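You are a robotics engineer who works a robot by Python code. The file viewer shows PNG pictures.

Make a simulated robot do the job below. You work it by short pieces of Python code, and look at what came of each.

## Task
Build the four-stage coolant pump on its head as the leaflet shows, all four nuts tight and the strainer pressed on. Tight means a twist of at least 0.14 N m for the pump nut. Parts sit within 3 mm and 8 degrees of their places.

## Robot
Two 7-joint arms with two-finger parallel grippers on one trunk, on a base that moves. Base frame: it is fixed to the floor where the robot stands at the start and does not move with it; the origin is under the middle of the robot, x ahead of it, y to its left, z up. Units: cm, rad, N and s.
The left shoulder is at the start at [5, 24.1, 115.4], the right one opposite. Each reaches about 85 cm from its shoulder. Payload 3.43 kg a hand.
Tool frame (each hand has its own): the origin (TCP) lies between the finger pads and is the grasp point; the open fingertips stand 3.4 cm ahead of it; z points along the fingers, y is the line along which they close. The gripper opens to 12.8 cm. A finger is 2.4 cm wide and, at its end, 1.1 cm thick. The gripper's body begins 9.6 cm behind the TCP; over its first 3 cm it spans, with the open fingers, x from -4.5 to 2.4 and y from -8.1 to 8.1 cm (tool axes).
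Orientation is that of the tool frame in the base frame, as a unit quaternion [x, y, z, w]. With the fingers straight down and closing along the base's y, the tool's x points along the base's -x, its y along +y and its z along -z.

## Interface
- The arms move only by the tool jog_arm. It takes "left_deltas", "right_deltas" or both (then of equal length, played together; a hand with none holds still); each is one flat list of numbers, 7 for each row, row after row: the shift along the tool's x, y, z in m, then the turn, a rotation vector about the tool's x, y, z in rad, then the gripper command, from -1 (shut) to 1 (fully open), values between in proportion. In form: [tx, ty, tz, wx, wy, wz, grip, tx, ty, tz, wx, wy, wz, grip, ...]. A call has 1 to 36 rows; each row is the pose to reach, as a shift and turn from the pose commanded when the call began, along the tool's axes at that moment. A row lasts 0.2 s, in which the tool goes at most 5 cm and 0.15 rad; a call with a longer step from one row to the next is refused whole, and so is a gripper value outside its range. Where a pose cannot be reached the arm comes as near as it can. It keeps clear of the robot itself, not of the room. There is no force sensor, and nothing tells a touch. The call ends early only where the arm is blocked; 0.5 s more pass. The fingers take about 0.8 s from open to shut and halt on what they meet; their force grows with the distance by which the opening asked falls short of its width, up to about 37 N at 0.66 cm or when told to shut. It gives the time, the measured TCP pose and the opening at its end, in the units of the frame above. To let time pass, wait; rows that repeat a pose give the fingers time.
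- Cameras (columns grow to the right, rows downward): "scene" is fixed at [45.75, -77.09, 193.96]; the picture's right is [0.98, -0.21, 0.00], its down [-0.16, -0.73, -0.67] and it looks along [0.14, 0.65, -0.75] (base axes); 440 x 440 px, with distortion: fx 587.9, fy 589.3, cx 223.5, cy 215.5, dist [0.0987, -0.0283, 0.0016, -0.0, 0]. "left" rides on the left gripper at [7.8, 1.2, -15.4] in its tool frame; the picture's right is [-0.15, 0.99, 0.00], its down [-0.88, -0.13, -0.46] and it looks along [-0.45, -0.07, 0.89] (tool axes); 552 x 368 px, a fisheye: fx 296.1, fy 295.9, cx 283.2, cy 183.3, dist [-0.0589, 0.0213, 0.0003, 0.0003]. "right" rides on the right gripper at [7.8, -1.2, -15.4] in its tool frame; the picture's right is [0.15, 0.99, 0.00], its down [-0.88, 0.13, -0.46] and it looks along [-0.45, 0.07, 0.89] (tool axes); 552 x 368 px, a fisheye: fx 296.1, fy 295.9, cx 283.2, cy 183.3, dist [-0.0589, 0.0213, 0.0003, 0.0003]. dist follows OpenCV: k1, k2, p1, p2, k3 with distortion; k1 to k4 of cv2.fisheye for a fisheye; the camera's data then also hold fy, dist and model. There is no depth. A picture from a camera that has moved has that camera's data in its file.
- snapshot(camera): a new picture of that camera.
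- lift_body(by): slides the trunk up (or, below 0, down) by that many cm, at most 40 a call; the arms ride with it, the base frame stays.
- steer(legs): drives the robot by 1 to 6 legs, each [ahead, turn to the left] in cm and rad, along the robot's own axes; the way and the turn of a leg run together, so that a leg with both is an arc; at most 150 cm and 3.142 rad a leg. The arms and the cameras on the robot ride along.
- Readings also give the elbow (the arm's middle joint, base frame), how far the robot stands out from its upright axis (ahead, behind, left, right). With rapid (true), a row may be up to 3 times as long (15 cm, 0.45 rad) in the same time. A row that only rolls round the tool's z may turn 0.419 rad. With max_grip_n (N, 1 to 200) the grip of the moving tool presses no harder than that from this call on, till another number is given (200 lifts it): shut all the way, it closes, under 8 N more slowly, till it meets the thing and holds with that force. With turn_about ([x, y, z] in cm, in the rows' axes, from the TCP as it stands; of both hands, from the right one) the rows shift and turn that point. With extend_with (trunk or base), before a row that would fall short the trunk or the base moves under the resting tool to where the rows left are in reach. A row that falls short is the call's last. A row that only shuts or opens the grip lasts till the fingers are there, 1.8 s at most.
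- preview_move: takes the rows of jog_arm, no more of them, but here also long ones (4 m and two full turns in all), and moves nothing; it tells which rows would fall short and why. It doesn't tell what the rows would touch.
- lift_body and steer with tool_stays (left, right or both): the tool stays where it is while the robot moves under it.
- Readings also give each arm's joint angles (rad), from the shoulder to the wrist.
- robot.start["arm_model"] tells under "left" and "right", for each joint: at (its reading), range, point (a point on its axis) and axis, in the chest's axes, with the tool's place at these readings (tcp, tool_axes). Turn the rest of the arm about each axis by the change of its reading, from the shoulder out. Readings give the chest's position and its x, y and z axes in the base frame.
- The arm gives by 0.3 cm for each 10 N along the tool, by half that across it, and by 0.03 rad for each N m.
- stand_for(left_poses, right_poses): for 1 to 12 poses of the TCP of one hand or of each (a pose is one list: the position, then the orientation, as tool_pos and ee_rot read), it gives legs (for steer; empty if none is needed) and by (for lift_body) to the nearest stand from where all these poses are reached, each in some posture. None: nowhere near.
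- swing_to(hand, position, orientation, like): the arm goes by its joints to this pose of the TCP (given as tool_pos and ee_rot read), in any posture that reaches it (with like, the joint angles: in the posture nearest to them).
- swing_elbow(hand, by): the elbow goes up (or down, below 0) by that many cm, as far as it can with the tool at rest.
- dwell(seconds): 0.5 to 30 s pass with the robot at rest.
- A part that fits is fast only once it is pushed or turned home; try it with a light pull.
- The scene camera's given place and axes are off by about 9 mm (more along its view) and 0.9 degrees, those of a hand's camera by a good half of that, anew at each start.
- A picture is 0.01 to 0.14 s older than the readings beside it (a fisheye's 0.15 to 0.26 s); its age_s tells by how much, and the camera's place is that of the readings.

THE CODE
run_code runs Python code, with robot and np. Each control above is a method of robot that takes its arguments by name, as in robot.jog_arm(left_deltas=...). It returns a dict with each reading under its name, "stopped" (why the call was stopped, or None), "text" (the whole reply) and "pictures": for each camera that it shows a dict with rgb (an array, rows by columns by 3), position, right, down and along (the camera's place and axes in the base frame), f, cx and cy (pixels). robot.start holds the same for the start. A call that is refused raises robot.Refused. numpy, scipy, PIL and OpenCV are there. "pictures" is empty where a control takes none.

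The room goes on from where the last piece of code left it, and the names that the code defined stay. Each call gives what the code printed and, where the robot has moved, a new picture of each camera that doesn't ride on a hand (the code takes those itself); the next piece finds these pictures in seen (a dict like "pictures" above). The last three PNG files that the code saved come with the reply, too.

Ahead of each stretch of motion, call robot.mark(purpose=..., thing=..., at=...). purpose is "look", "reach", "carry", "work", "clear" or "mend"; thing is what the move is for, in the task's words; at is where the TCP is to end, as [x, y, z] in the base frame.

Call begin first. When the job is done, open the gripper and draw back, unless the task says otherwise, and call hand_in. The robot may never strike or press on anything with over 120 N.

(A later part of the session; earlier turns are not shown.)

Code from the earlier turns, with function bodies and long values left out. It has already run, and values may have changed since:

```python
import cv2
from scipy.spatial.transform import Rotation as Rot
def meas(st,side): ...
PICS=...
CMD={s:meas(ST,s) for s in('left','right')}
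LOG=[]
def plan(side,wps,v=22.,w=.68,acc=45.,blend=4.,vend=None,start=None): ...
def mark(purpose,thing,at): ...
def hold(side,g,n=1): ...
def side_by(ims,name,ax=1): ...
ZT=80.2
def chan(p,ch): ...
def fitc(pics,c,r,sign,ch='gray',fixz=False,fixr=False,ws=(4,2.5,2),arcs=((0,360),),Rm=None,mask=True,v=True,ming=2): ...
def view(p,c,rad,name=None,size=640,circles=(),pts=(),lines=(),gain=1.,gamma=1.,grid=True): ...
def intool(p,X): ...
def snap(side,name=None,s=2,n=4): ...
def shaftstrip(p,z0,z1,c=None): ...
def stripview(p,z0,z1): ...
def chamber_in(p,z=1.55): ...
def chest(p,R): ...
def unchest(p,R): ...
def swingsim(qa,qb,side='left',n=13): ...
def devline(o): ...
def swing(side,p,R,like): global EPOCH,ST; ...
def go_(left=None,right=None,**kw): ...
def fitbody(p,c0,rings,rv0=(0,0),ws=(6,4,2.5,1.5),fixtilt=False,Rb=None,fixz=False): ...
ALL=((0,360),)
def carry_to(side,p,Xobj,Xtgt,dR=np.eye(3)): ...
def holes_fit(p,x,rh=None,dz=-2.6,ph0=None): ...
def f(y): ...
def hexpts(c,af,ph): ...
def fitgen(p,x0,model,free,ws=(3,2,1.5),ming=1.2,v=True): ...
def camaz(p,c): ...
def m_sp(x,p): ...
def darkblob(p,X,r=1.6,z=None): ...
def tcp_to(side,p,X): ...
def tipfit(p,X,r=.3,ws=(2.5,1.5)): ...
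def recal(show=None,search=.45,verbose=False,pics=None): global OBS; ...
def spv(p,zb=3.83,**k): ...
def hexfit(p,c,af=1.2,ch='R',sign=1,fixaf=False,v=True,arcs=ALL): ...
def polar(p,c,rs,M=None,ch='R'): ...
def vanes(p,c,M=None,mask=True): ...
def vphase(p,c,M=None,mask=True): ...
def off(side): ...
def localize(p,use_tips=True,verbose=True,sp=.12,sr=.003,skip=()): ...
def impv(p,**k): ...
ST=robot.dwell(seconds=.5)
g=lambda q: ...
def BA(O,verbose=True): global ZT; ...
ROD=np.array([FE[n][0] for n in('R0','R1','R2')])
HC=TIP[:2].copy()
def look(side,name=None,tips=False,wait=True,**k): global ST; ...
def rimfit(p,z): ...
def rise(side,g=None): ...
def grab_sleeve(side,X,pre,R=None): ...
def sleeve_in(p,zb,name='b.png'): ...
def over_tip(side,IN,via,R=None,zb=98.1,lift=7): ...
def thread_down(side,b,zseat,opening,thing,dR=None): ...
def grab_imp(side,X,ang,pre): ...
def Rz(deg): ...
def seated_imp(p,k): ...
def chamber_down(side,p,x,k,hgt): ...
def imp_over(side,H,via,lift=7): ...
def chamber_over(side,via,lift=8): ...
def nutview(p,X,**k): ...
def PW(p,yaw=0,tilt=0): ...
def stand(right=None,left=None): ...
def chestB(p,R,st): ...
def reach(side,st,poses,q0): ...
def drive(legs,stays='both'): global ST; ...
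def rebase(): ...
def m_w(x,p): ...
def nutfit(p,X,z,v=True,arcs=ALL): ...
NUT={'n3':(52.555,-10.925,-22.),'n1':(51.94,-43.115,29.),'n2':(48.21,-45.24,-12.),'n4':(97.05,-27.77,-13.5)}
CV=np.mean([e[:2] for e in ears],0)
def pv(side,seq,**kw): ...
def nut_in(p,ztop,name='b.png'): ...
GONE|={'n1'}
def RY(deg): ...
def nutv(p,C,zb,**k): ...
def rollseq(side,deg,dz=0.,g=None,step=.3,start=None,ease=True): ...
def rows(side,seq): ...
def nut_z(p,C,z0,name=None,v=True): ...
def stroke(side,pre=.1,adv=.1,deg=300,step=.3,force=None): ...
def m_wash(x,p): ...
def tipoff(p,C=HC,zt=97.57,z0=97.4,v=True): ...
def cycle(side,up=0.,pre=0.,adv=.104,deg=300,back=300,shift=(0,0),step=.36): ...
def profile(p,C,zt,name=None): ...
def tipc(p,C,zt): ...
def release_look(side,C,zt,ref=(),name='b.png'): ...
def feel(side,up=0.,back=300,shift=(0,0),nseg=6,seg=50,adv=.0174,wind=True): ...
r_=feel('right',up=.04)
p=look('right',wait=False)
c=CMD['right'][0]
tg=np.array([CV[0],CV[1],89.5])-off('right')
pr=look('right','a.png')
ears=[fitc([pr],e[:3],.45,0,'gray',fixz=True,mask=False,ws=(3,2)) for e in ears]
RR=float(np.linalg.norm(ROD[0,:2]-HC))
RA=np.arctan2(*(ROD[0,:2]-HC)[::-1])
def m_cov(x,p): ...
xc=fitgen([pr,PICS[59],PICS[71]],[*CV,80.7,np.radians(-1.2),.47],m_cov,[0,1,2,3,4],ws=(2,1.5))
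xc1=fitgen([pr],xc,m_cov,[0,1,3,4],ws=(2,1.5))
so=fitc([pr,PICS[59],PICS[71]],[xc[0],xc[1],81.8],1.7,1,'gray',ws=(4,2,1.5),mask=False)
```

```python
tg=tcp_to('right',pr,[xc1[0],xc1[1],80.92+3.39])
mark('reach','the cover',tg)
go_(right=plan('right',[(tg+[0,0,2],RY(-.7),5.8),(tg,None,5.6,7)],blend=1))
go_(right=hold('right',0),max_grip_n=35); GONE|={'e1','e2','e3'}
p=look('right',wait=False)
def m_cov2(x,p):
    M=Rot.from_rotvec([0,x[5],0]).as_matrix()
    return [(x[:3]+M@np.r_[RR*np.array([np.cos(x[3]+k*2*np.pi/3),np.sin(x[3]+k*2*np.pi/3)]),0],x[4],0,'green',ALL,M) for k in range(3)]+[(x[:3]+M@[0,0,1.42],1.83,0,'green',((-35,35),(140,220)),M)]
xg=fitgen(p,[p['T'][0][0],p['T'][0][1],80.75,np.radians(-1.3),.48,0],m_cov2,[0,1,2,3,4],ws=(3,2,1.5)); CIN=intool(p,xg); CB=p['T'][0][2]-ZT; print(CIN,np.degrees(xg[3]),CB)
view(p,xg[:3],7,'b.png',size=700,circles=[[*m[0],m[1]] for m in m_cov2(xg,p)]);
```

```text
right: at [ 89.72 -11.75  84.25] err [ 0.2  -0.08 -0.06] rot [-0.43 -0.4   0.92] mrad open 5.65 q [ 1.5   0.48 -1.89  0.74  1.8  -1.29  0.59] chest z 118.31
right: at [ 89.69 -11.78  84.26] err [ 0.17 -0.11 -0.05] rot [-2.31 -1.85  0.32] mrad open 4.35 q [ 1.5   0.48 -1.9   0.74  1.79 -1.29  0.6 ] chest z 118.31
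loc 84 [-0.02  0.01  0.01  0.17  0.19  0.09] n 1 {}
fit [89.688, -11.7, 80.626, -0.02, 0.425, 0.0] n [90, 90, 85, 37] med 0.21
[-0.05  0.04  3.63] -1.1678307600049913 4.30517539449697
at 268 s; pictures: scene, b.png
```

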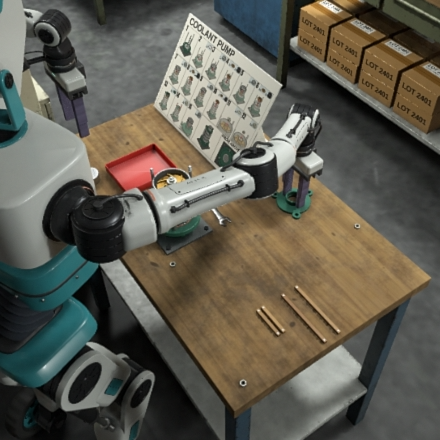

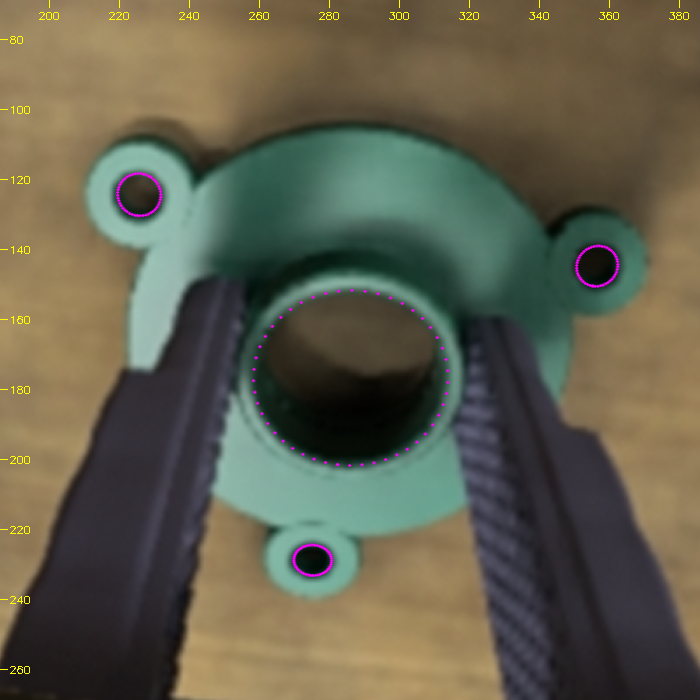

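```python
c=CMD['right'][0]; R=RY(-.1); IN=np.array([CIN[0],CIN[1],CB]); tg=np.array([*HC,98.7])-R@IN-off('right')
mark('carry','the cover',(*HC,100.7))
go_(right=plan('right',[(c+[0,0,1.5],None,None,8),(c+[0,0,9],None,None),((74,-5.5,105),R,None),(tg+[0,0,1.8],None,None),(tg,None,None,6)],blend=3,v=18))
pr=look('right','a.png'); t,R=pr['T']
xg=fitgen(pr,[*(t+R@CIN),np.radians(-.6),.45,0],m_cov2,[0,1,2,3,5],ws=(3,2,1.5)); print(intool(pr,xg),np.degrees(xg[[3,5]]),t+R@IN)
view(pr,xg[:3],7,'b.png',size=900,circles=[[*m[0],m[1]] for m in m_cov2(xg,pr)],pts=list(ROD));
```

```text
right: at [ 59.72  -1.   102.9 ] err [ 0.1  -0.09 -0.18] rot [ 2.32 -0.58 -2.41] mrad open 4.35 q [ 2.08  0.6  -1.87  2.03  1.95 -1.4   1.68] chest z 118.35
loc 85 [ 0.02 -0.    0.02  1.08 -0.14  0.73] n 8 {'k2': [0.4, -2.1]}
fit [59.788, -0.948, 99.308, -0.004, 0.45, 0.003] n [90, 79, 67, 38] med 0.21
[-0.06 -0.    3.71] [-0.24  0.16] [59.78 -0.91 98.71]
at 272 s; pictures: scene, a.png, b.png
```

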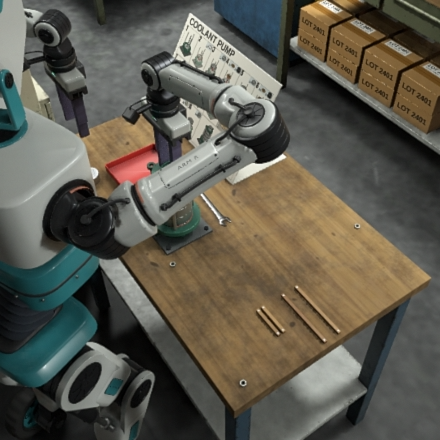

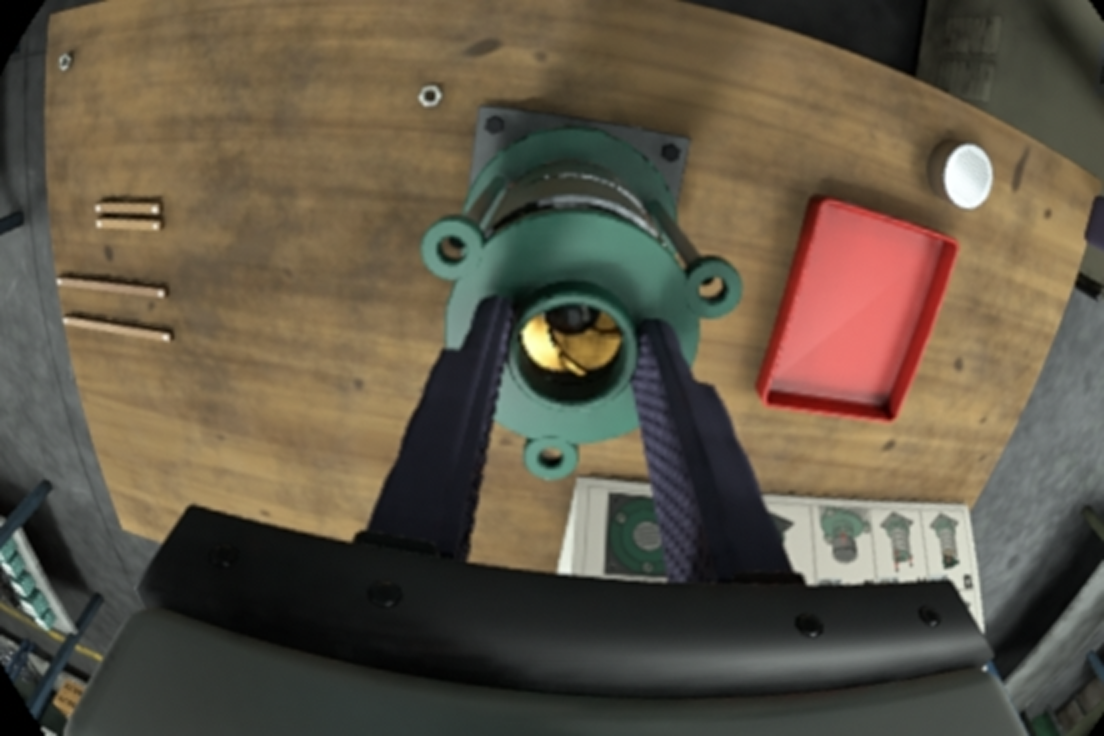

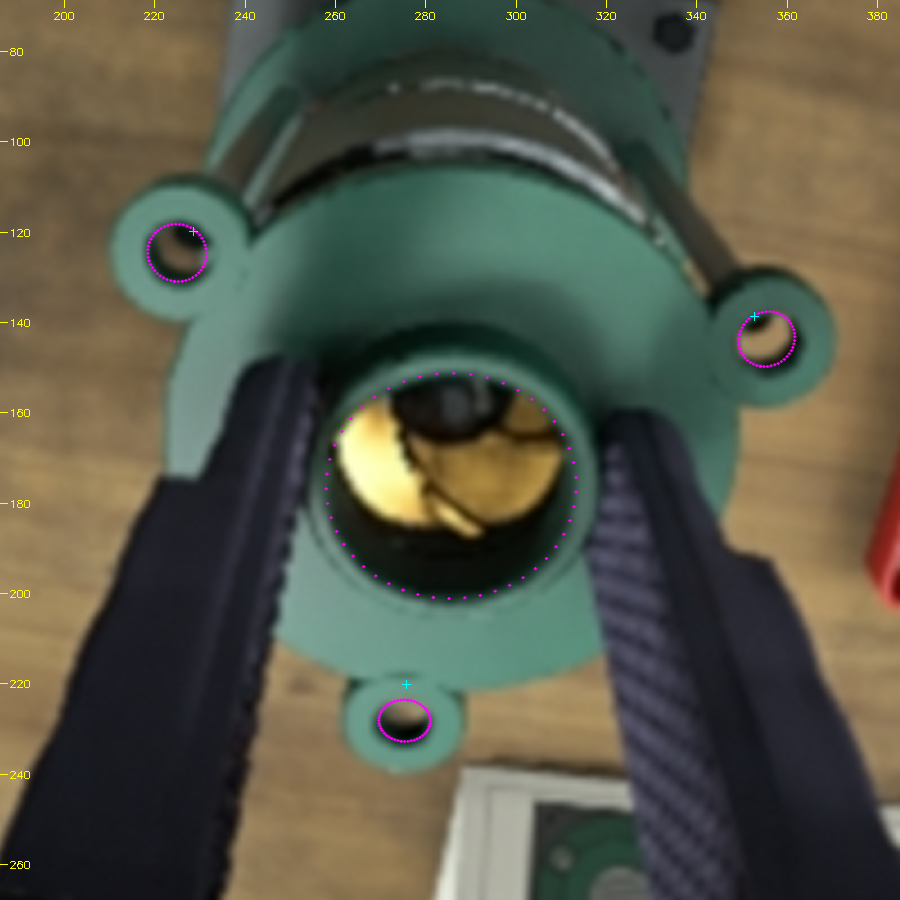

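```python
c=CMD['right'][0]; d=np.array([-.01,.01,0])
go_(right=plan('right',[(c+d+[0,0,-.3],Rz(-.15)@CMD['right'][1],None,2),(c+d+[0,0,-2.33],None,None,2.5)],blend=.1))
pr=look('right','a.png',tips=('R1','R2')); t,R=pr['T']; print(t+R@IN)
view(pr,[*HC,97],7,'b.png',size=900,circles=[[*r,.3] for r in ROD]+[[*r[:2],97.07,1.] for r in ROD]);
```

```text
right: at [ 59.81  -0.93 100.72] err [ 0.2  -0.03 -0.03] rot [ 1.8  -0.8  -1.54] mrad open 4.35 q [ 2.04  0.6  -1.9   2.04  1.9  -1.36  1.7 ] chest z 118.35
loc 86 [ 0.03  0.01  0.06  1.2  -0.39  0.06] n 9 {'R1': [0.1, 0.1], 'R2': [-0.1, -0.1]}
[59.82 -0.89 96.44]
at 274 s; pictures: scene, a.png, b.png
```

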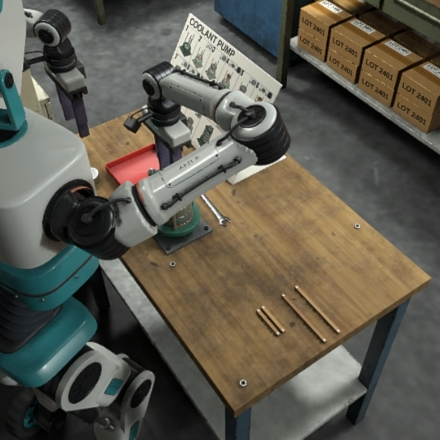

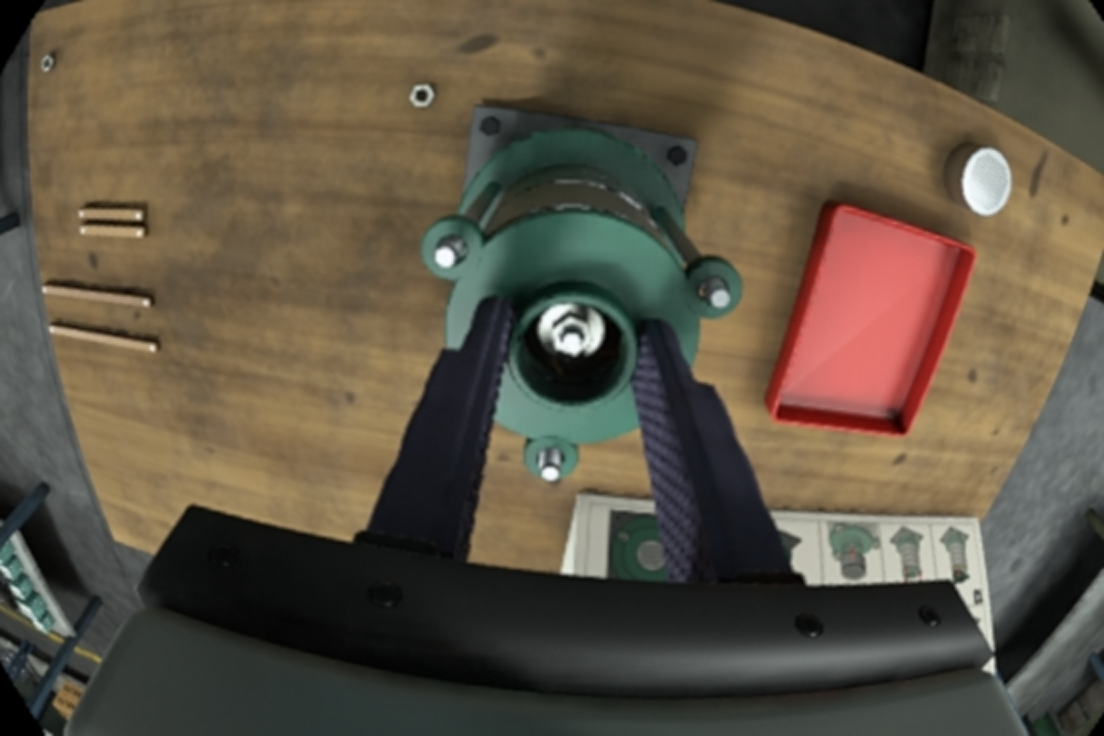

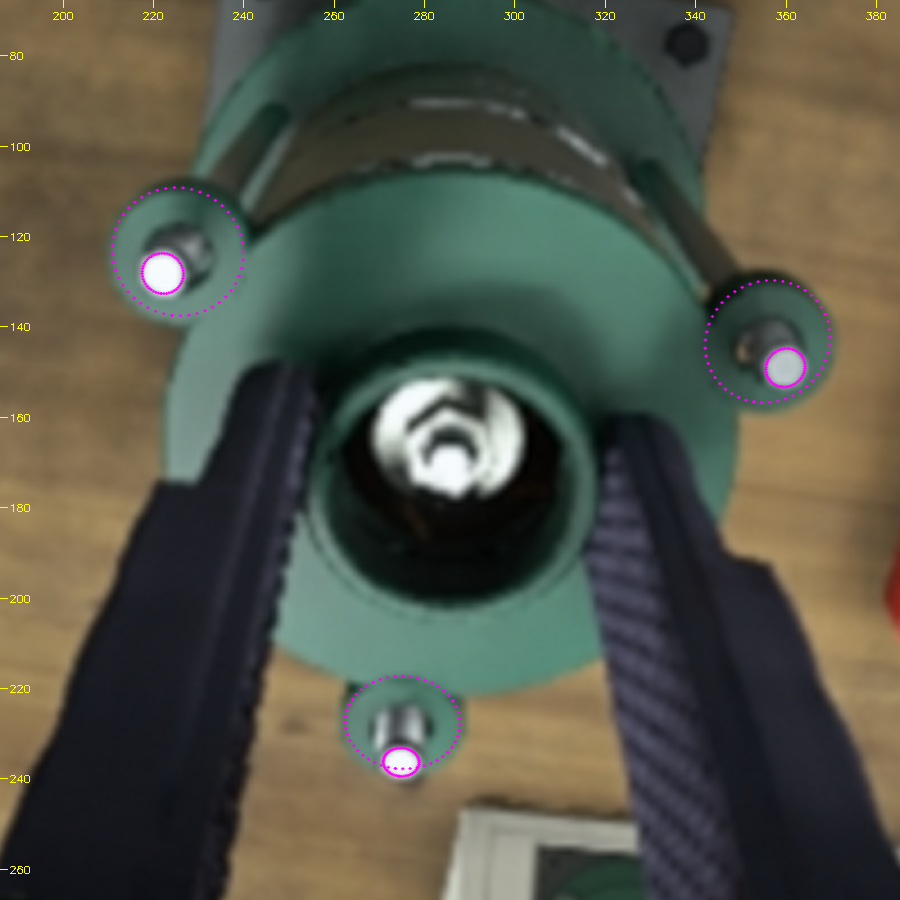

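```python
mark('clear','the cover',CMD['right'][0]+[0,0,4])
go_(right=hold('right',5.4),quiet=True)
p=look('right',wait=False,tips=('R1','R2')); t,R=p['T']
def m_ear(x,p):
    return [(np.r_[x[:2]+RR*np.array([np.cos(x[3]+k*2*np.pi/3),np.sin(x[3]+k*2*np.pi/3)]),x[2]],x[4],-1,'green',((k*120-100,k*120+100),)) for k in range(3)]
xe=fitgen(p,[*HC,97.07,RA,1.05],m_ear,[0,1,2,3,4],ws=(3,2)); xe0=fitgen(PICS[86],[*HC,97.07,RA,1.05],m_ear,[0,1,2,3,4],ws=(3,2))
hc=fitc([PICS[83]],[97.07,-27.77,ZT+.65],.38,1,'blue',fixz=True,mask=False,ws=(3,2)); nutfit(PICS[83],hc,ZT+.62)
c=CMD['right'][0]
mark('reach','the far nut',(97.07,-27.77,83.5))
go_(right=plan('right',[((c[0],c[1],103.5),None,5.4,12),((c[0],c[1],106),None,5.4),((74,-14,103),RY(25),3.),((86,-22,96),RY(46.5),3.)],blend=3),max_grip_n=200)
drive([[0,0.385]]); rebase()
```

```text
loc 87 [ 0.06  0.07 -0.    1.08 -0.49 -0.29] n 9 {'R1': [-0.1, 0.1], 'R2': [0.1, -0.0]}
fit [59.851, -0.894, 97.005, -0.012, 1.101] n [50, 50, 50] med 0.19
fit [59.869, -0.896, 96.979, -0.013, 1.111] n [50, 50, 50] med 0.14
circle [97.062, -27.912, 80.599, 0.351] n [90] med 0.09
hex [97.087, -27.936, 1.378] corner -10.8 n 90 med 0.016
right: at [ 86.16 -22.1   95.99] err [ 0.16 -0.1  -0.01] rot [-0.35 -1.11  0.69] mrad open 3.08 q [ 1.78  0.89 -1.91  1.2   1.76 -1.46 -0.18] chest z 118.68
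None ['t: 281.5', 'trunk travel left (down, up): [-35.5, 4.6]', 'robot x, y, heading: [19.84, 5.64, 1.127]', 'stands out: [47.9, 28.0, 37.0, 65.0]', 'chest position: [20.03, 5.45, 118.43]']
stand [20.48 -2.49] 41.768623265037014
left: at [ 49.77  27.02 102.08] err [ 0.1  -0.16  0.07] rot [ 0.05  3.82 -2.27] mrad open 6.99 q [ 1.85  0.3  -1.67  1.7   1.84 -1.53  0.64] chest z 118.43
right: at [ 86.02 -22.17  96.02] err [ 0.02 -0.17  0.02] rot [ 2.   -3.76 -1.67] mrad open 3.08 q [ 1.91  1.61 -1.85  1.58  1.55 -1.62 -0.11] chest z 118.43
at 282 s; pictures: scene
```

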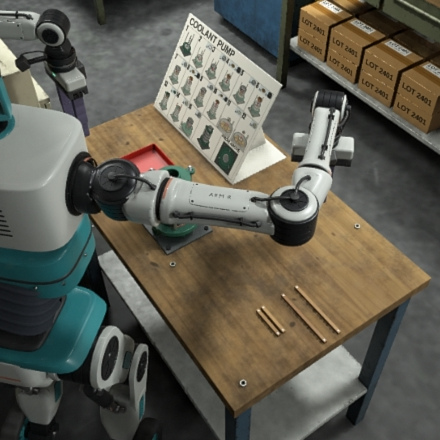

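```python
def nut_pre(side,X,yaw,pre=(),name='a.png'):
    tg=np.array([X[0],X[1],85.5])-off(side); mark('reach','a tie-rod nut',(X[0],X[1],83.5))
    go_(**{side:plan(side,list(pre)+[(tg+[0,0,5],RY(yaw),3.),(tg+[0,0,1.5],None,3.,12),(tg,None,3.,7)],blend=3)},max_grip_n=200)
    p=look(side,name)
    hc=fitc([p],[X[0],X[1],ZT+.65],.38,1,'blue',fixz=True,mask=False,ws=(4,2)); hx=nutfit(p,hc,ZT+.62); print('tcp',p['T'][0],'meas',meas(ST,side)[0])
    view(p,hx[:3],2.5,'c.png',size=500,lines=[hexpts(hx[:3],hx[3],np.radians(hx[4]))]); return p,hx
pr,hx=nut_pre('right',(97.07,-27.85),107.5)
```

```text
right: at [ 97.04 -27.9   85.44] err [-0.03 -0.05 -0.06] rot [ 0.83 -1.63 -4.1 ] mrad open 3.08 q [ 1.48  1.25 -1.87  0.73  1.85 -1.29 -1.7 ] chest z 118.43
loc 88 [0. 0. 0. 0. 0. 0.] n 0 {}
circle [97.051, -27.857, 80.599, 0.407] n [90] med 0.1
hex [97.045, -27.851, 1.324] corner -13.0 n 90 med 0.011
tcp [ 97.05 -27.88  85.46] meas [ 97.03 -27.89  85.44]
at 285 s; pictures: scene, a.png, c.png
```

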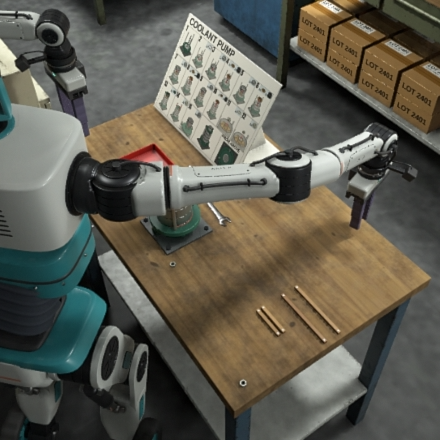

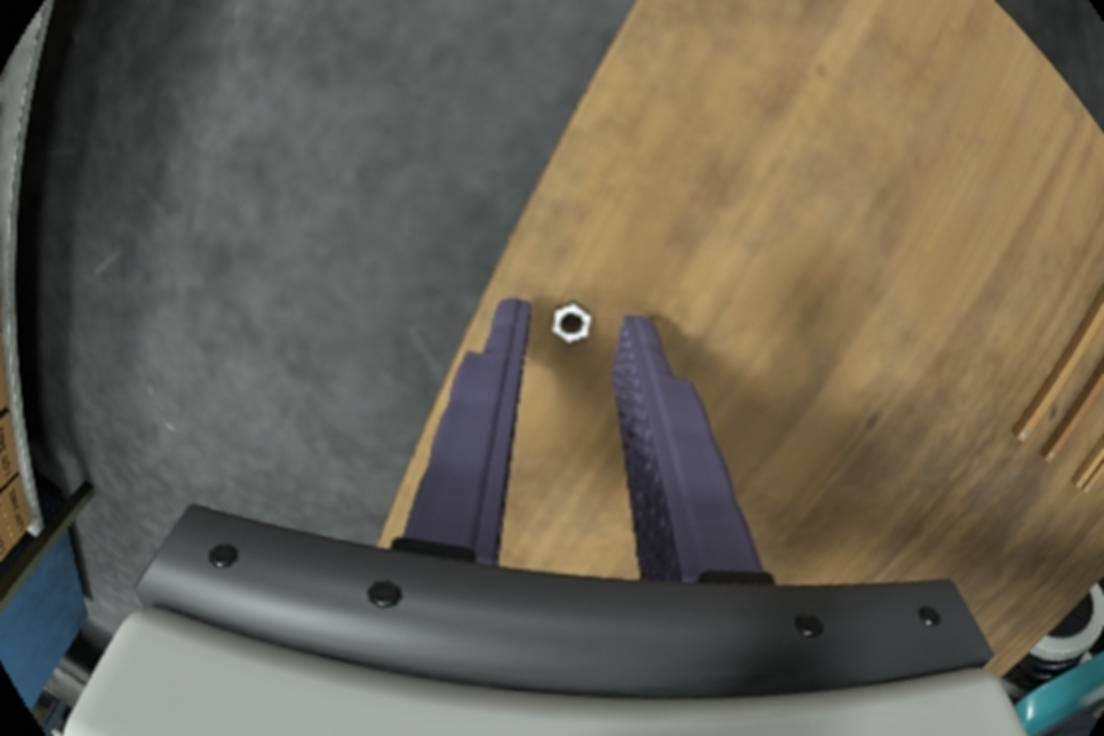

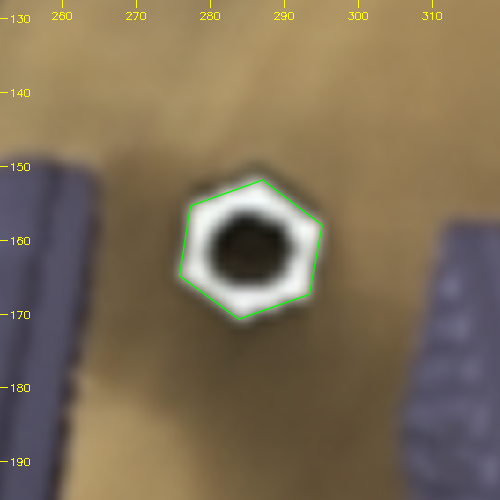

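```python
def nut_grab(side,p,hx,yaw):
    tg=tcp_to(side,p,[hx[0],hx[1],ZT+3.52]); y2=yaw+((hx[4]-yaw+30)%60-30)*.7
    go_(**{side:plan(side,[(tg,RY(y2),2.6)],v=5)})
    go_(**{side:hold(side,0)},max_grip_n=30)
    q=look(side,wait=False,verbose=False); HN=q['T'][0][2]-ZT; print('bottom in tool',HN)
    N=nut_in(q,HN-.65); assert 1.1<ST[side+'_opening']<1.35
    return np.array([N[0],N[1],HN]),y2
NB,yw=nut_grab('right',pr,hx,107.5); GONE|={'n4'}
c=CMD['right'][0]
mark('carry','the first tie-rod nut',(*ROD[0][:2],101))
go_(right=plan('right',[(c+[0,0,1.5],None,None,8),(c+[-1,0,7],RY(112),None),((77,-17,103.5),RY(165),None)],blend=3))
drive([[-3.6,-0.73]]); rebase()
```

```text
right: at [ 97.16 -27.85  83.58] err [ 0.09 -0.03  0.07] rot [ 0.75 -1.77  1.49] mrad open 2.57 q [ 1.41  1.23 -1.86  0.69  1.89 -1.25 -1.72] chest z 118.43
right: at [ 97.19 -27.83  83.6 ] err [ 0.13 -0.01  0.09] rot [ 1.28 -3.15  1.49] mrad open 1.26 q [ 1.42  1.23 -1.86  0.69  1.89 -1.25 -1.72] chest z 118.43
bottom in tool 3.610554334165272
hole in tool [0.07 0.03 2.96] r 0.41 hex in tool [0.05 0.01 2.99] af 1.31 corner -11.9
right: at [ 77.06 -17.   103.47] err [ 0.06 -0.   -0.03] rot [ 2.29 -1.05 -3.99] mrad open 1.22 q [ 1.82  1.65 -1.5   1.94  1.67 -1.87 -1.83] chest z 117.79
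None ['t: 296.6', 'trunk travel left (down, up): [-34.8, 5.3]', 'robot x, y, heading: [17.23, 2.7, 0.403]', 'stands out: [69.5, 28.0, 60.1, 36.4]', 'chest position: [17.61, 2.98, 117.66]']
stand [16.93 -4.19] 0.2864788975654119
left: at [ 49.93  27.05 101.95] err [ 0.16  0.03 -0.13] rot [-2.41  0.84 -2.15] mrad open 6.99 q [ 1.98  1.33 -1.71  2.26  1.81 -1.71  0.93] chest z 117.66
right: at [ 77.15 -17.1  103.4 ] err [ 0.15 -0.1  -0.1 ] rot [ 4.63 -6.44 -6.86] mrad open 1.22 q [ 1.73  0.26 -1.54  0.92  1.65 -1.71 -2.2 ] chest z 117.66
at 297 s; pictures: scene, b.png
```

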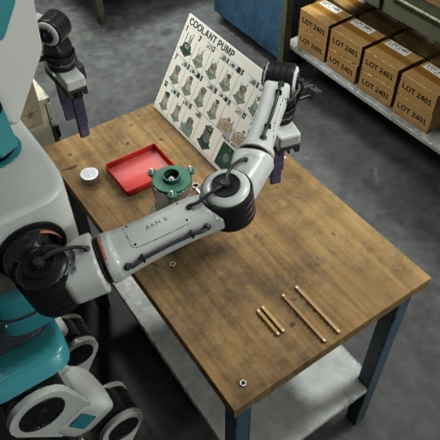

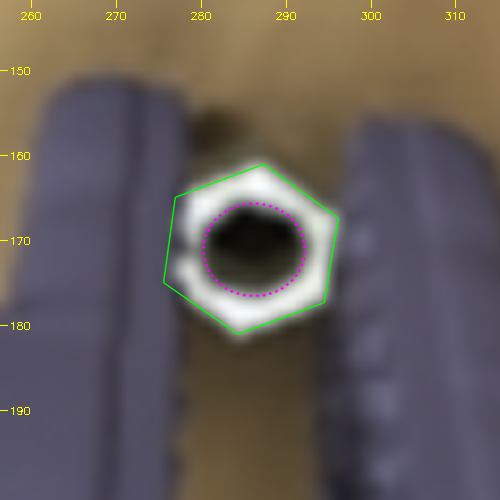

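```python
m=meas(ST,'right'); e=Rot.from_matrix(m[1]@CMD['right'][1].T).as_rotvec(); CMD['right']=(CMD['right'][0],Rot.from_rotvec(.6*e).as_matrix()@CMD['right'][1])
def nut_hover(side,k,NB,yaw,pre,tips):
    R=RY(yaw); tg=np.array([*ROD[k][:2],ROD[k][2]+.45])-R@NB-off(side)
    mark('carry','a tie-rod nut',tg-[0,0,1.2])
    go_(**{side:plan(side,list(pre)+[(tg+[0,0,2.2],R,None),(tg,None,None,6)],blend=3)}); print([l for l in LOG[-1][2]['text'].split('\n') if 'allow' in l])
    p=look(side,'a.png',tips=tips); b=p['T'][0]+p['T'][1]@NB; print('nut bottom',b,'rod',ROD[k])
    t,R=p['T']; yw=np.arctan2(-R[1,0],-R[0,0])
    view(p,b+[0,0,.3],2.,'b.png',size=500,gain=1.3,lines=[hexpts(b+[0,0,.62],1.3,yw)],circles=[[*ROD[k],.3]]); return p,b
pr,b=nut_hover('right',0,NB,215,[],('R1','R2'))
```

```text
right: at [ 64.96  -0.97 102.32] err [0.04 0.02 0.08] rot [ 4.73  0.16 -5.2 ] mrad open 1.22 q [ 1.72  0.08 -1.5   1.29  1.69 -1.68 -2.52] chest z 117.47
["right joints allow a turn about the tool's z of: [5.585, -0.349]"]
loc 90 [-0.01  0.04  0.01 -1.71  1.19  0.11] n 7 {'k2': [-0.7, 0.2], 'R1': [-0.1, -0.2]}
nut bottom [65.   -0.91 98.68] rod [64.98 -0.97 98.18]
at 300 s; pictures: scene, a.png, b.png
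```

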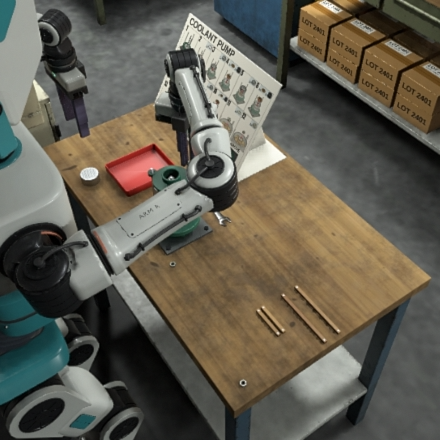

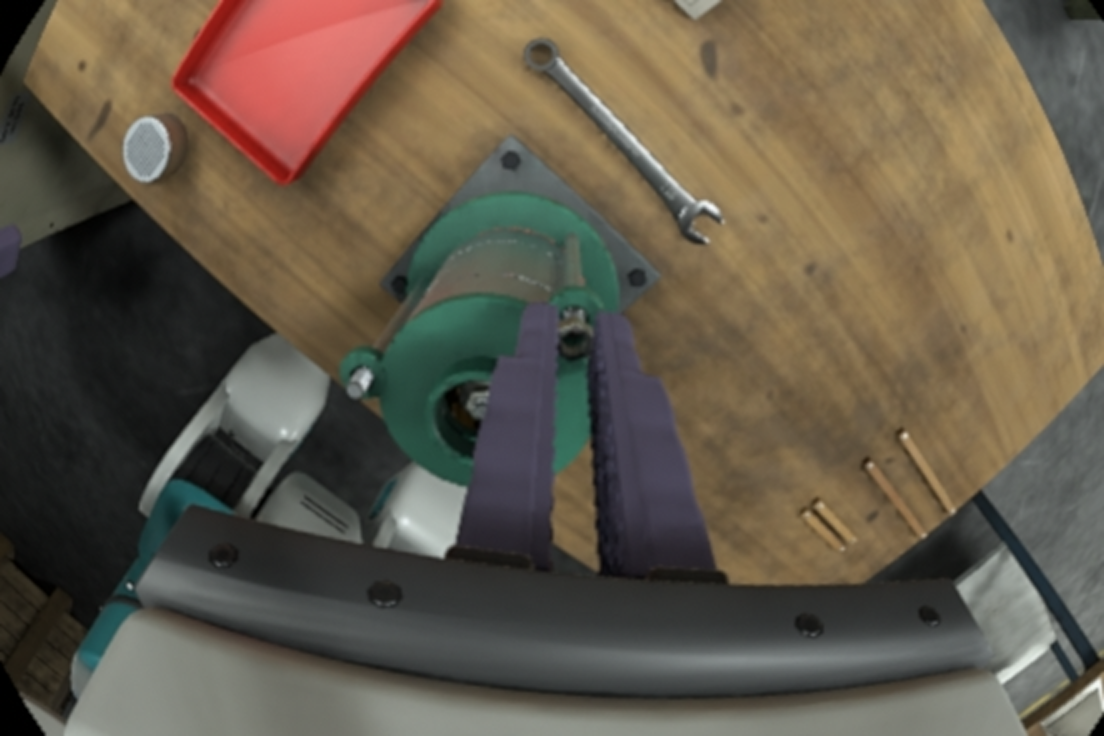

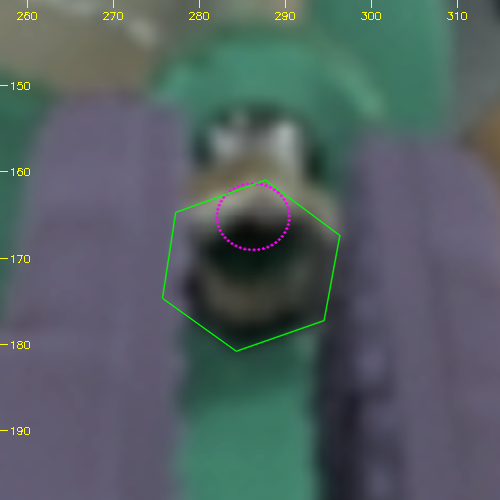

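```python
def nut_start(side,k,b,NB,tips):
    c=CMD[side][0]; d=np.r_[ROD[k][:2]-b[:2],0]; zt=ROD[k][2]
    s0=plan(side,[(c+d+[0,0,-.25],None,None,1.5),(c+d+[0,0,zt-.76-b[2]],None,None,2)],blend=.1)
    s1=rollseq(side,-300,-.12,step=.3,start=s0[-1])
    mark('work','a tie-rod nut',s1[-1][0]); go_(**{side:s0+s1})
    p=look(side,'a.png',tips=tips); b=p['T'][0]+p['T'][1]@NB; print('nut bottom if unshifted',b,'below tip',zt-b[2])
    side_by([profile(p,ROD[k][:2],zt),cv2.resize(nutv(p,ROD[k][:2],b[2],zt=zt),(480,480))],'b.png'); return p
pr=nut_start('right',0,b,NB,('R1','R2'))
```

```text
right: at [ 64.96  -1.11 101.09] err [ 0.05 -0.07  0.23] rot [ 4.22 -3.76 -7.97] mrad open 1.22 q [ 1.85  0.07 -1.75  1.31  1.88 -1.5   2.69] chest z 117.82
loc 91 [-0.02  0.08  0.07  0.33 -0.15 -0.43] n 4 {'k6': [1.7, -0.0], 'R1': [0.0, -0.1], 'R2': [-0.1, 0.1]}
nut bottom if unshifted [64.96 -0.94 97.48] below tip 0.7059570722073545
at 305 s; pictures: scene, a.png, b.png
```

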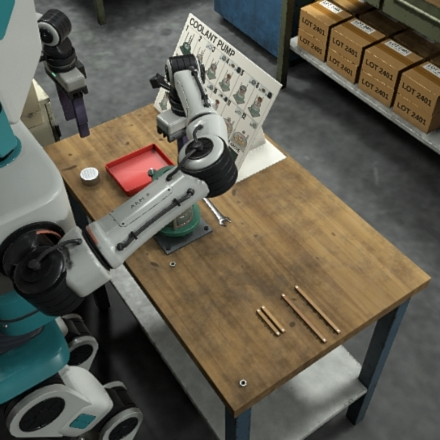

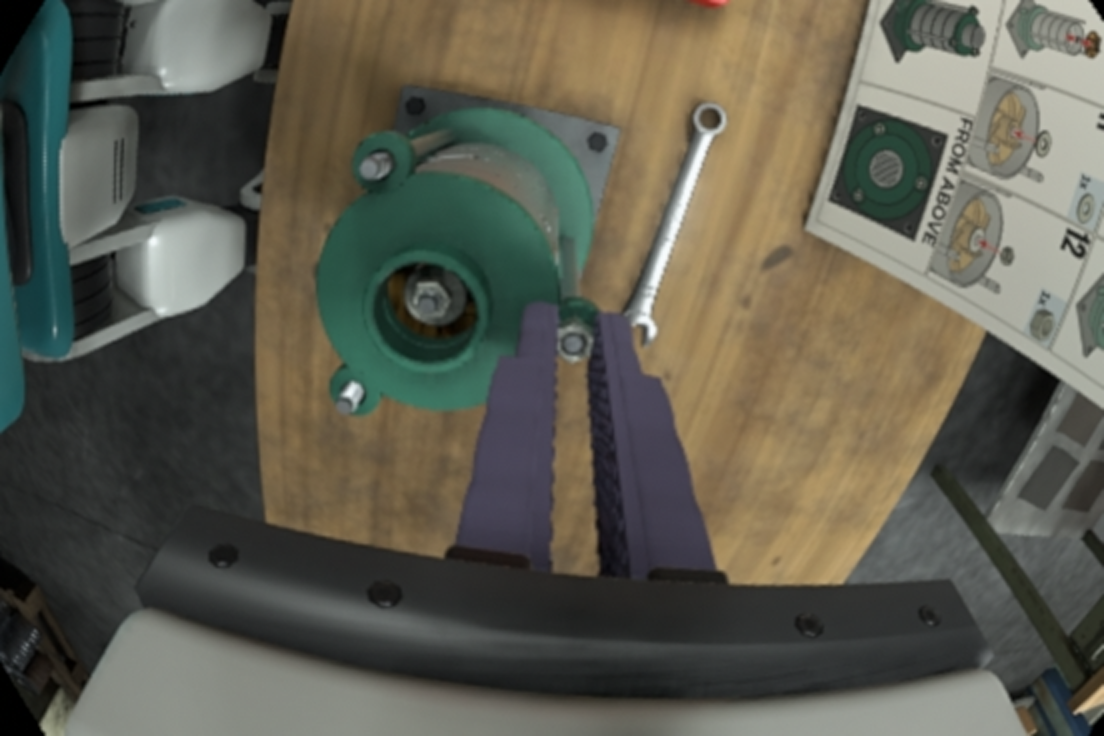

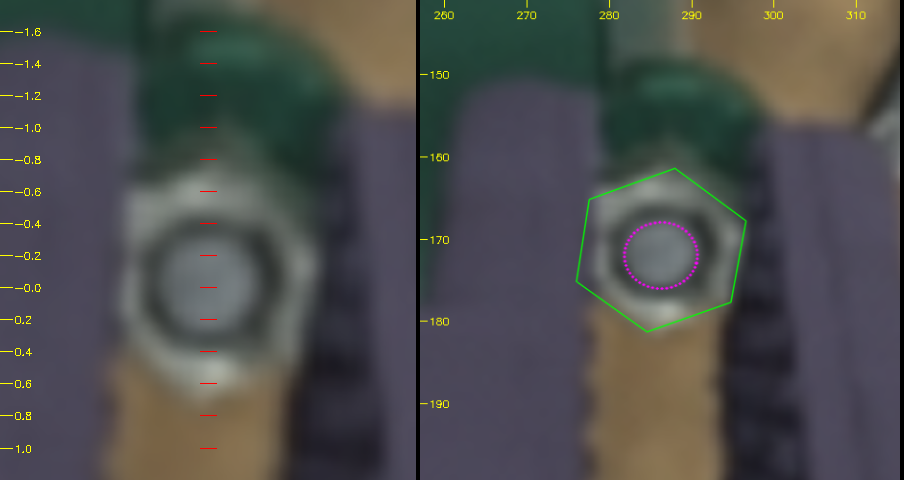

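```python
def cycle(side,up=0.,pre=0.,adv=.104,deg=300,back=300,shift=(0,0),step=.36,force=30):
    so=hold(side,2.0); s0=rollseq(side,back,0,step=.41,start=so[0]); n=len(s0); s0=[(p+np.array([shift[0],shift[1],up])*(k+1)/n,R,g) for k,(p,R,g) in enumerate(s0)]
    s1=[(s0[-1][0],s0[-1][1],0.)]; s2=rollseq(side,-deg,0,g=0,step=step,start=s1[0]); n=len(s2)
    s2=[(p-[0,0,pre*min(1,(k+1)/2)+adv*deg/300*(k+1)/n],R,g) for k,(p,R,g) in enumerate(s2)]
    go_(**{side:so+s0+s1+s2},max_grip_n=force)
ps=[pr]
for up in(.12,.03,.03):
    cycle('right',up=up,pre=.01); ps.append(snap('right'))
    if ST['right_opening']>1.3: break
ps[-1]=look('right','a.png',tips=('R1','R2')); print(ps[-1]['T'][0])
side_by([profile(q,tipc(q,ROD[0][:2],ROD[0][2]),ROD[0][2]) for q in ps],'b.png');
```

```text
right: at [ 64.98  -1.09 100.88] err [ 0.07 -0.05  0.  ] rot [ 2.    2.63 -2.83] mrad open 1.22 q [ 1.85  0.07 -1.75  1.3   1.89 -1.5   2.68] chest z 117.57
right: at [ 64.91  -1.05 100.85] err [ 0.   -0.01  0.06] rot [ -1.71  -1.07 -11.81] mrad open 1.22 q [ 1.84  0.07 -1.74  1.31  1.87 -1.51  2.7 ] chest z 117.94
right: at [ 64.97  -1.06 100.68] err [ 0.06 -0.03 -0.02] rot [-1.74 -3.7  -6.11] mrad open 1.22 q [ 1.83  0.07 -1.72  1.3   1.85 -1.52  2.7 ] chest z 117.5
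loc 95 [-0.01  0.12  0.01 -0.04 -0.09 -0.81] n 4 {'k6': [1.6, -0.1], 'R1': [0.1, -0.1], 'R2': [-0.2, 0.0]}
[ 64.93  -0.95 100.73]
at 330 s; pictures: scene, a.png, b.png
```

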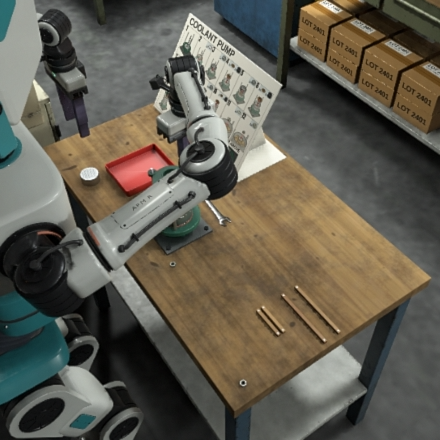

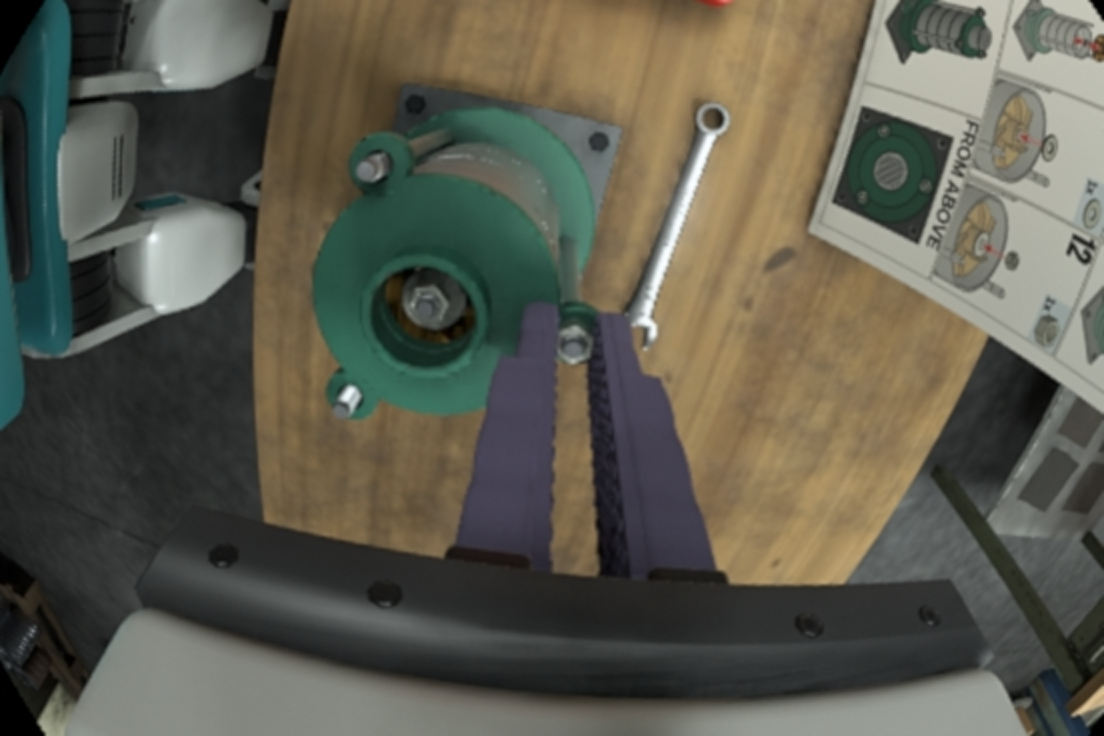

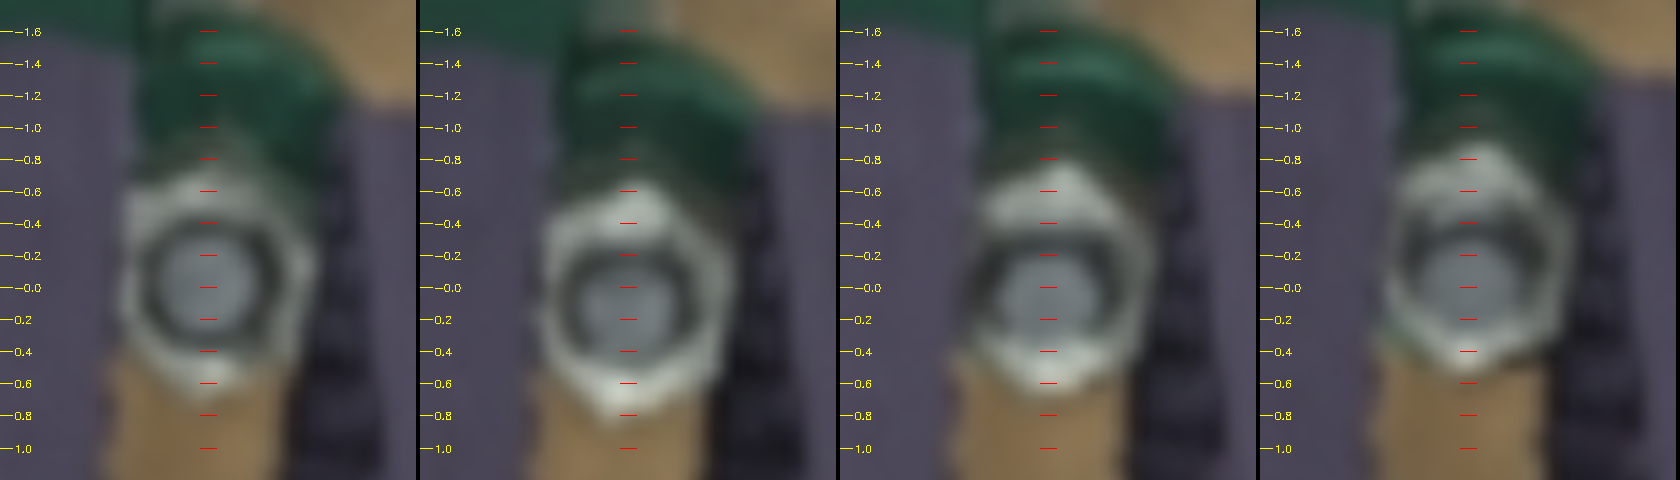

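```python
mark('work','a tie-rod nut',CMD['right'][0])
go_(right=hold('right',2.0))
r=feel('right',up=.04); print(r, CMD['right'][0])
```

```text
right: at [ 64.95  -1.09 100.68] err [ 0.05 -0.05 -0.02] rot [-2.68 -3.35 -4.3 ] mrad open 2.01 q [ 1.83  0.07 -1.72  1.3   1.85 -1.52  2.69] chest z 117.49
base 1.23
50 open 1.23 lag -5.7 err [ 0.07  0.02 -0.01]
100 open 1.23 lag -9.0 err [ 0.05 -0.08 -0.01]
150 open 1.23 lag -5.7 err [ 0.05 -0.01  0.01]
200 open 1.23 lag -1.5 err [-0.02 -0.05  0.01]
250 open 1.23 lag -0.3 err [-0.02  0.01  0.04]
300 open 1.23 lag -1.3 err [0.03 0.08 0.02]
None [ 64.91  -1.04 100.64]
at 340 s; pictures: scene
```

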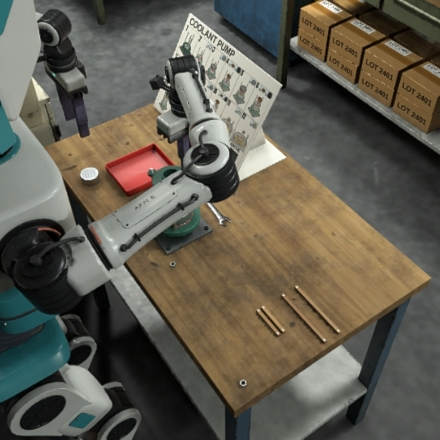

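```python
go_(right=hold('right',2.0),quiet=True)
r=feel('right',up=.06); print(r, CMD['right'][0])
```

```text
base 1.2
50 open 1.21 lag 6.4 err [0.   0.02 0.04]
100 open 1.23 lag 6.8 err [0.   0.1  0.03]
150 open 1.31 lag -6.7 err [0.07 0.01 0.07]
150 [ 64.91  -1.04 100.65]
at 348 s; pictures: scene
```

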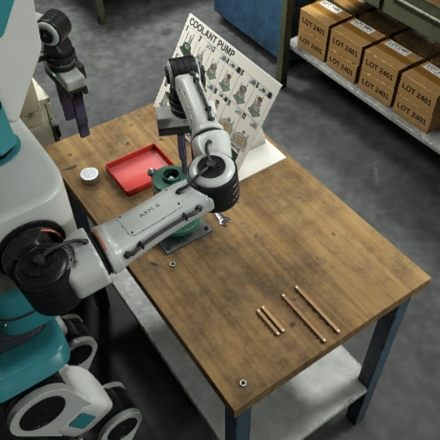

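```python
p=look('right','a.png',tips=('R1','R2'),wait=False)
t,R=p['T']; print(t, np.degrees(np.arctan2(-R[1,0],-R[0,0])), ST['right_opening'])
side_by([profile(p,ROD[0][:2],ROD[0][2]),cv2.resize(nutv(p,ROD[0][:2],97.0,zt=ROD[0][2]),(480,480))],'b.png')
```

```text
loc 96 [-0.04 -0.1  -0.05 -0.36 -0.33  1.57] n 2 {'R1': [0.1, -0.1], 'R2': [-0.0, -0.0]}
[ 64.91  -1.14 100.64] 64.70503564513916 1.31
at 348 s; pictures: a.png, b.png
```

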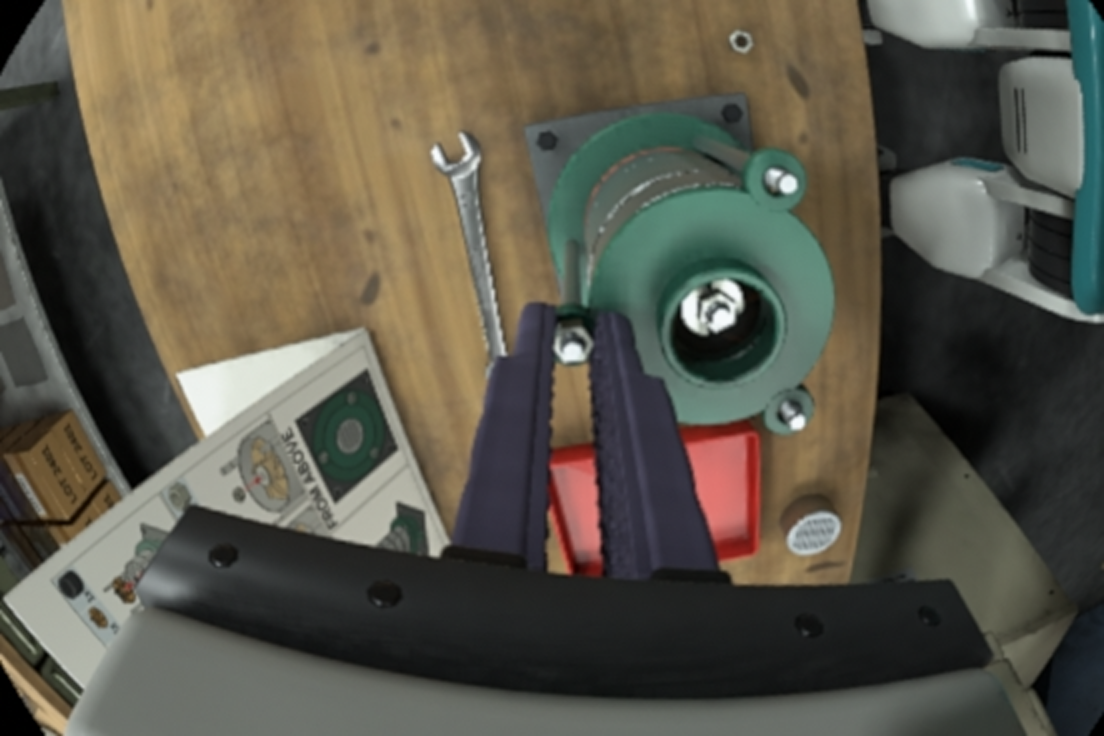

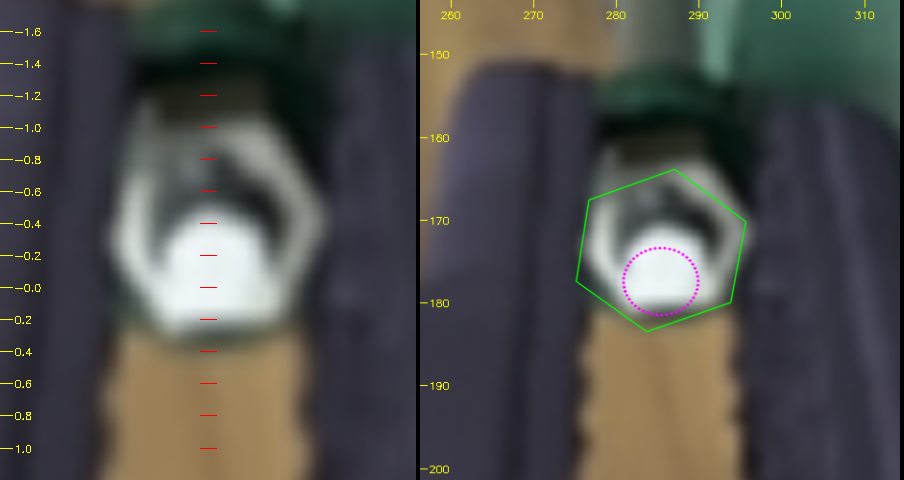

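```python
ps=snap('scene')
t,R=meas(ST,'left')[:2]
def box(x0,x1,y0,y1,z): return np.array([t+R@np.array(q) for q in [(x0,y0,z),(x1,y0,z),(x1,y1,z),(x0,y1,z),(x0,y0,z)]])
view(ps,t+R@np.array([0,0,-11.]),19,'a.png',size=800,lines=[box(-4.5,2.4,-8.1,8.1,-9.6),box(-4.5,2.4,-8.1,8.1,-12.6),box(-4.5,2.4,-4,4,-15.)],pts=[t],gain=1.5,gamma=.8);
```

```text
at 348 s; pictures: a.png
```

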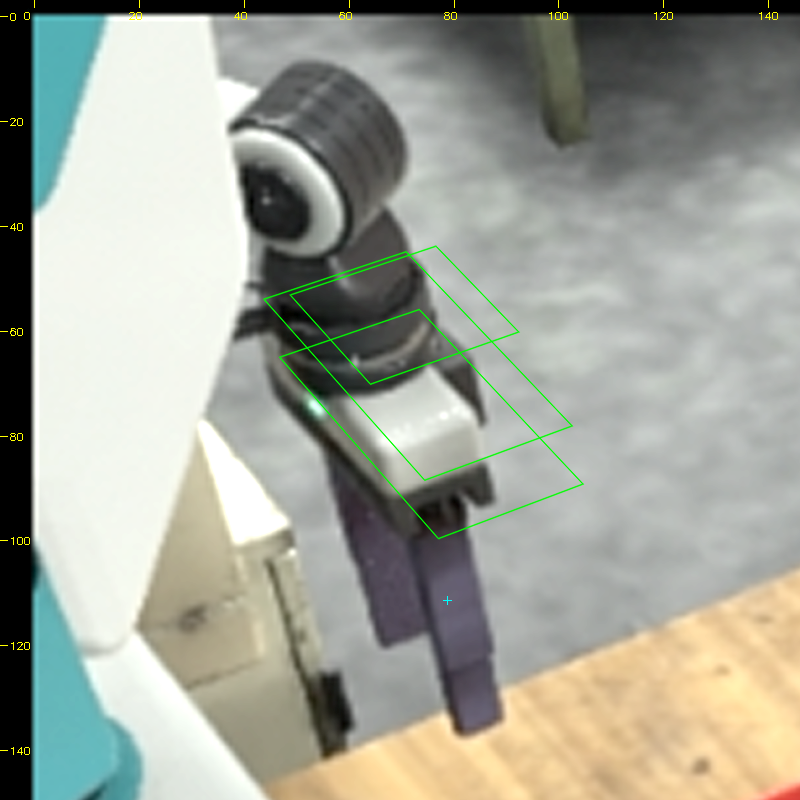

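```python
c=CMD['right'][0].copy()
mark('clear','a tie-rod nut',c+[0,0,3])
go_(right=hold('right',2.1),quiet=True)
X=NUT['n3']
pre=[((c[0],c[1],102.3),None,None,14),((c[0]-1,c[1]-.8,104.3),None,None),((X[0]-.1,X[1]-.1,104.),RY(38),3.)]
p,hx=nut_pre('right',X,38,pre=pre); print(hx)
```

```text
right: at [ 52.55 -10.9   85.38] err [ 0.03  0.02 -0.09] rot [ 1.97  1.3  -1.14] mrad open 2.97 q [ 1.47  0.47 -1.78  2.01  1.38 -1.38  0.91] chest z 118.3
loc 97 [0. 0. 0. 0. 0. 0.] n 0 {}
circle [52.582, -10.961, 80.599, 0.413] n [90] med 0.12
hex [52.583, -10.95, 1.301] corner -21.6 n 90 med 0.011
tcp [ 52.55 -10.92  85.47] meas [ 52.54 -10.91  85.44]
[ 52.58 -10.95  80.57   1.3  -21.61]
at 353 s; pictures: scene, a.png, c.png
```

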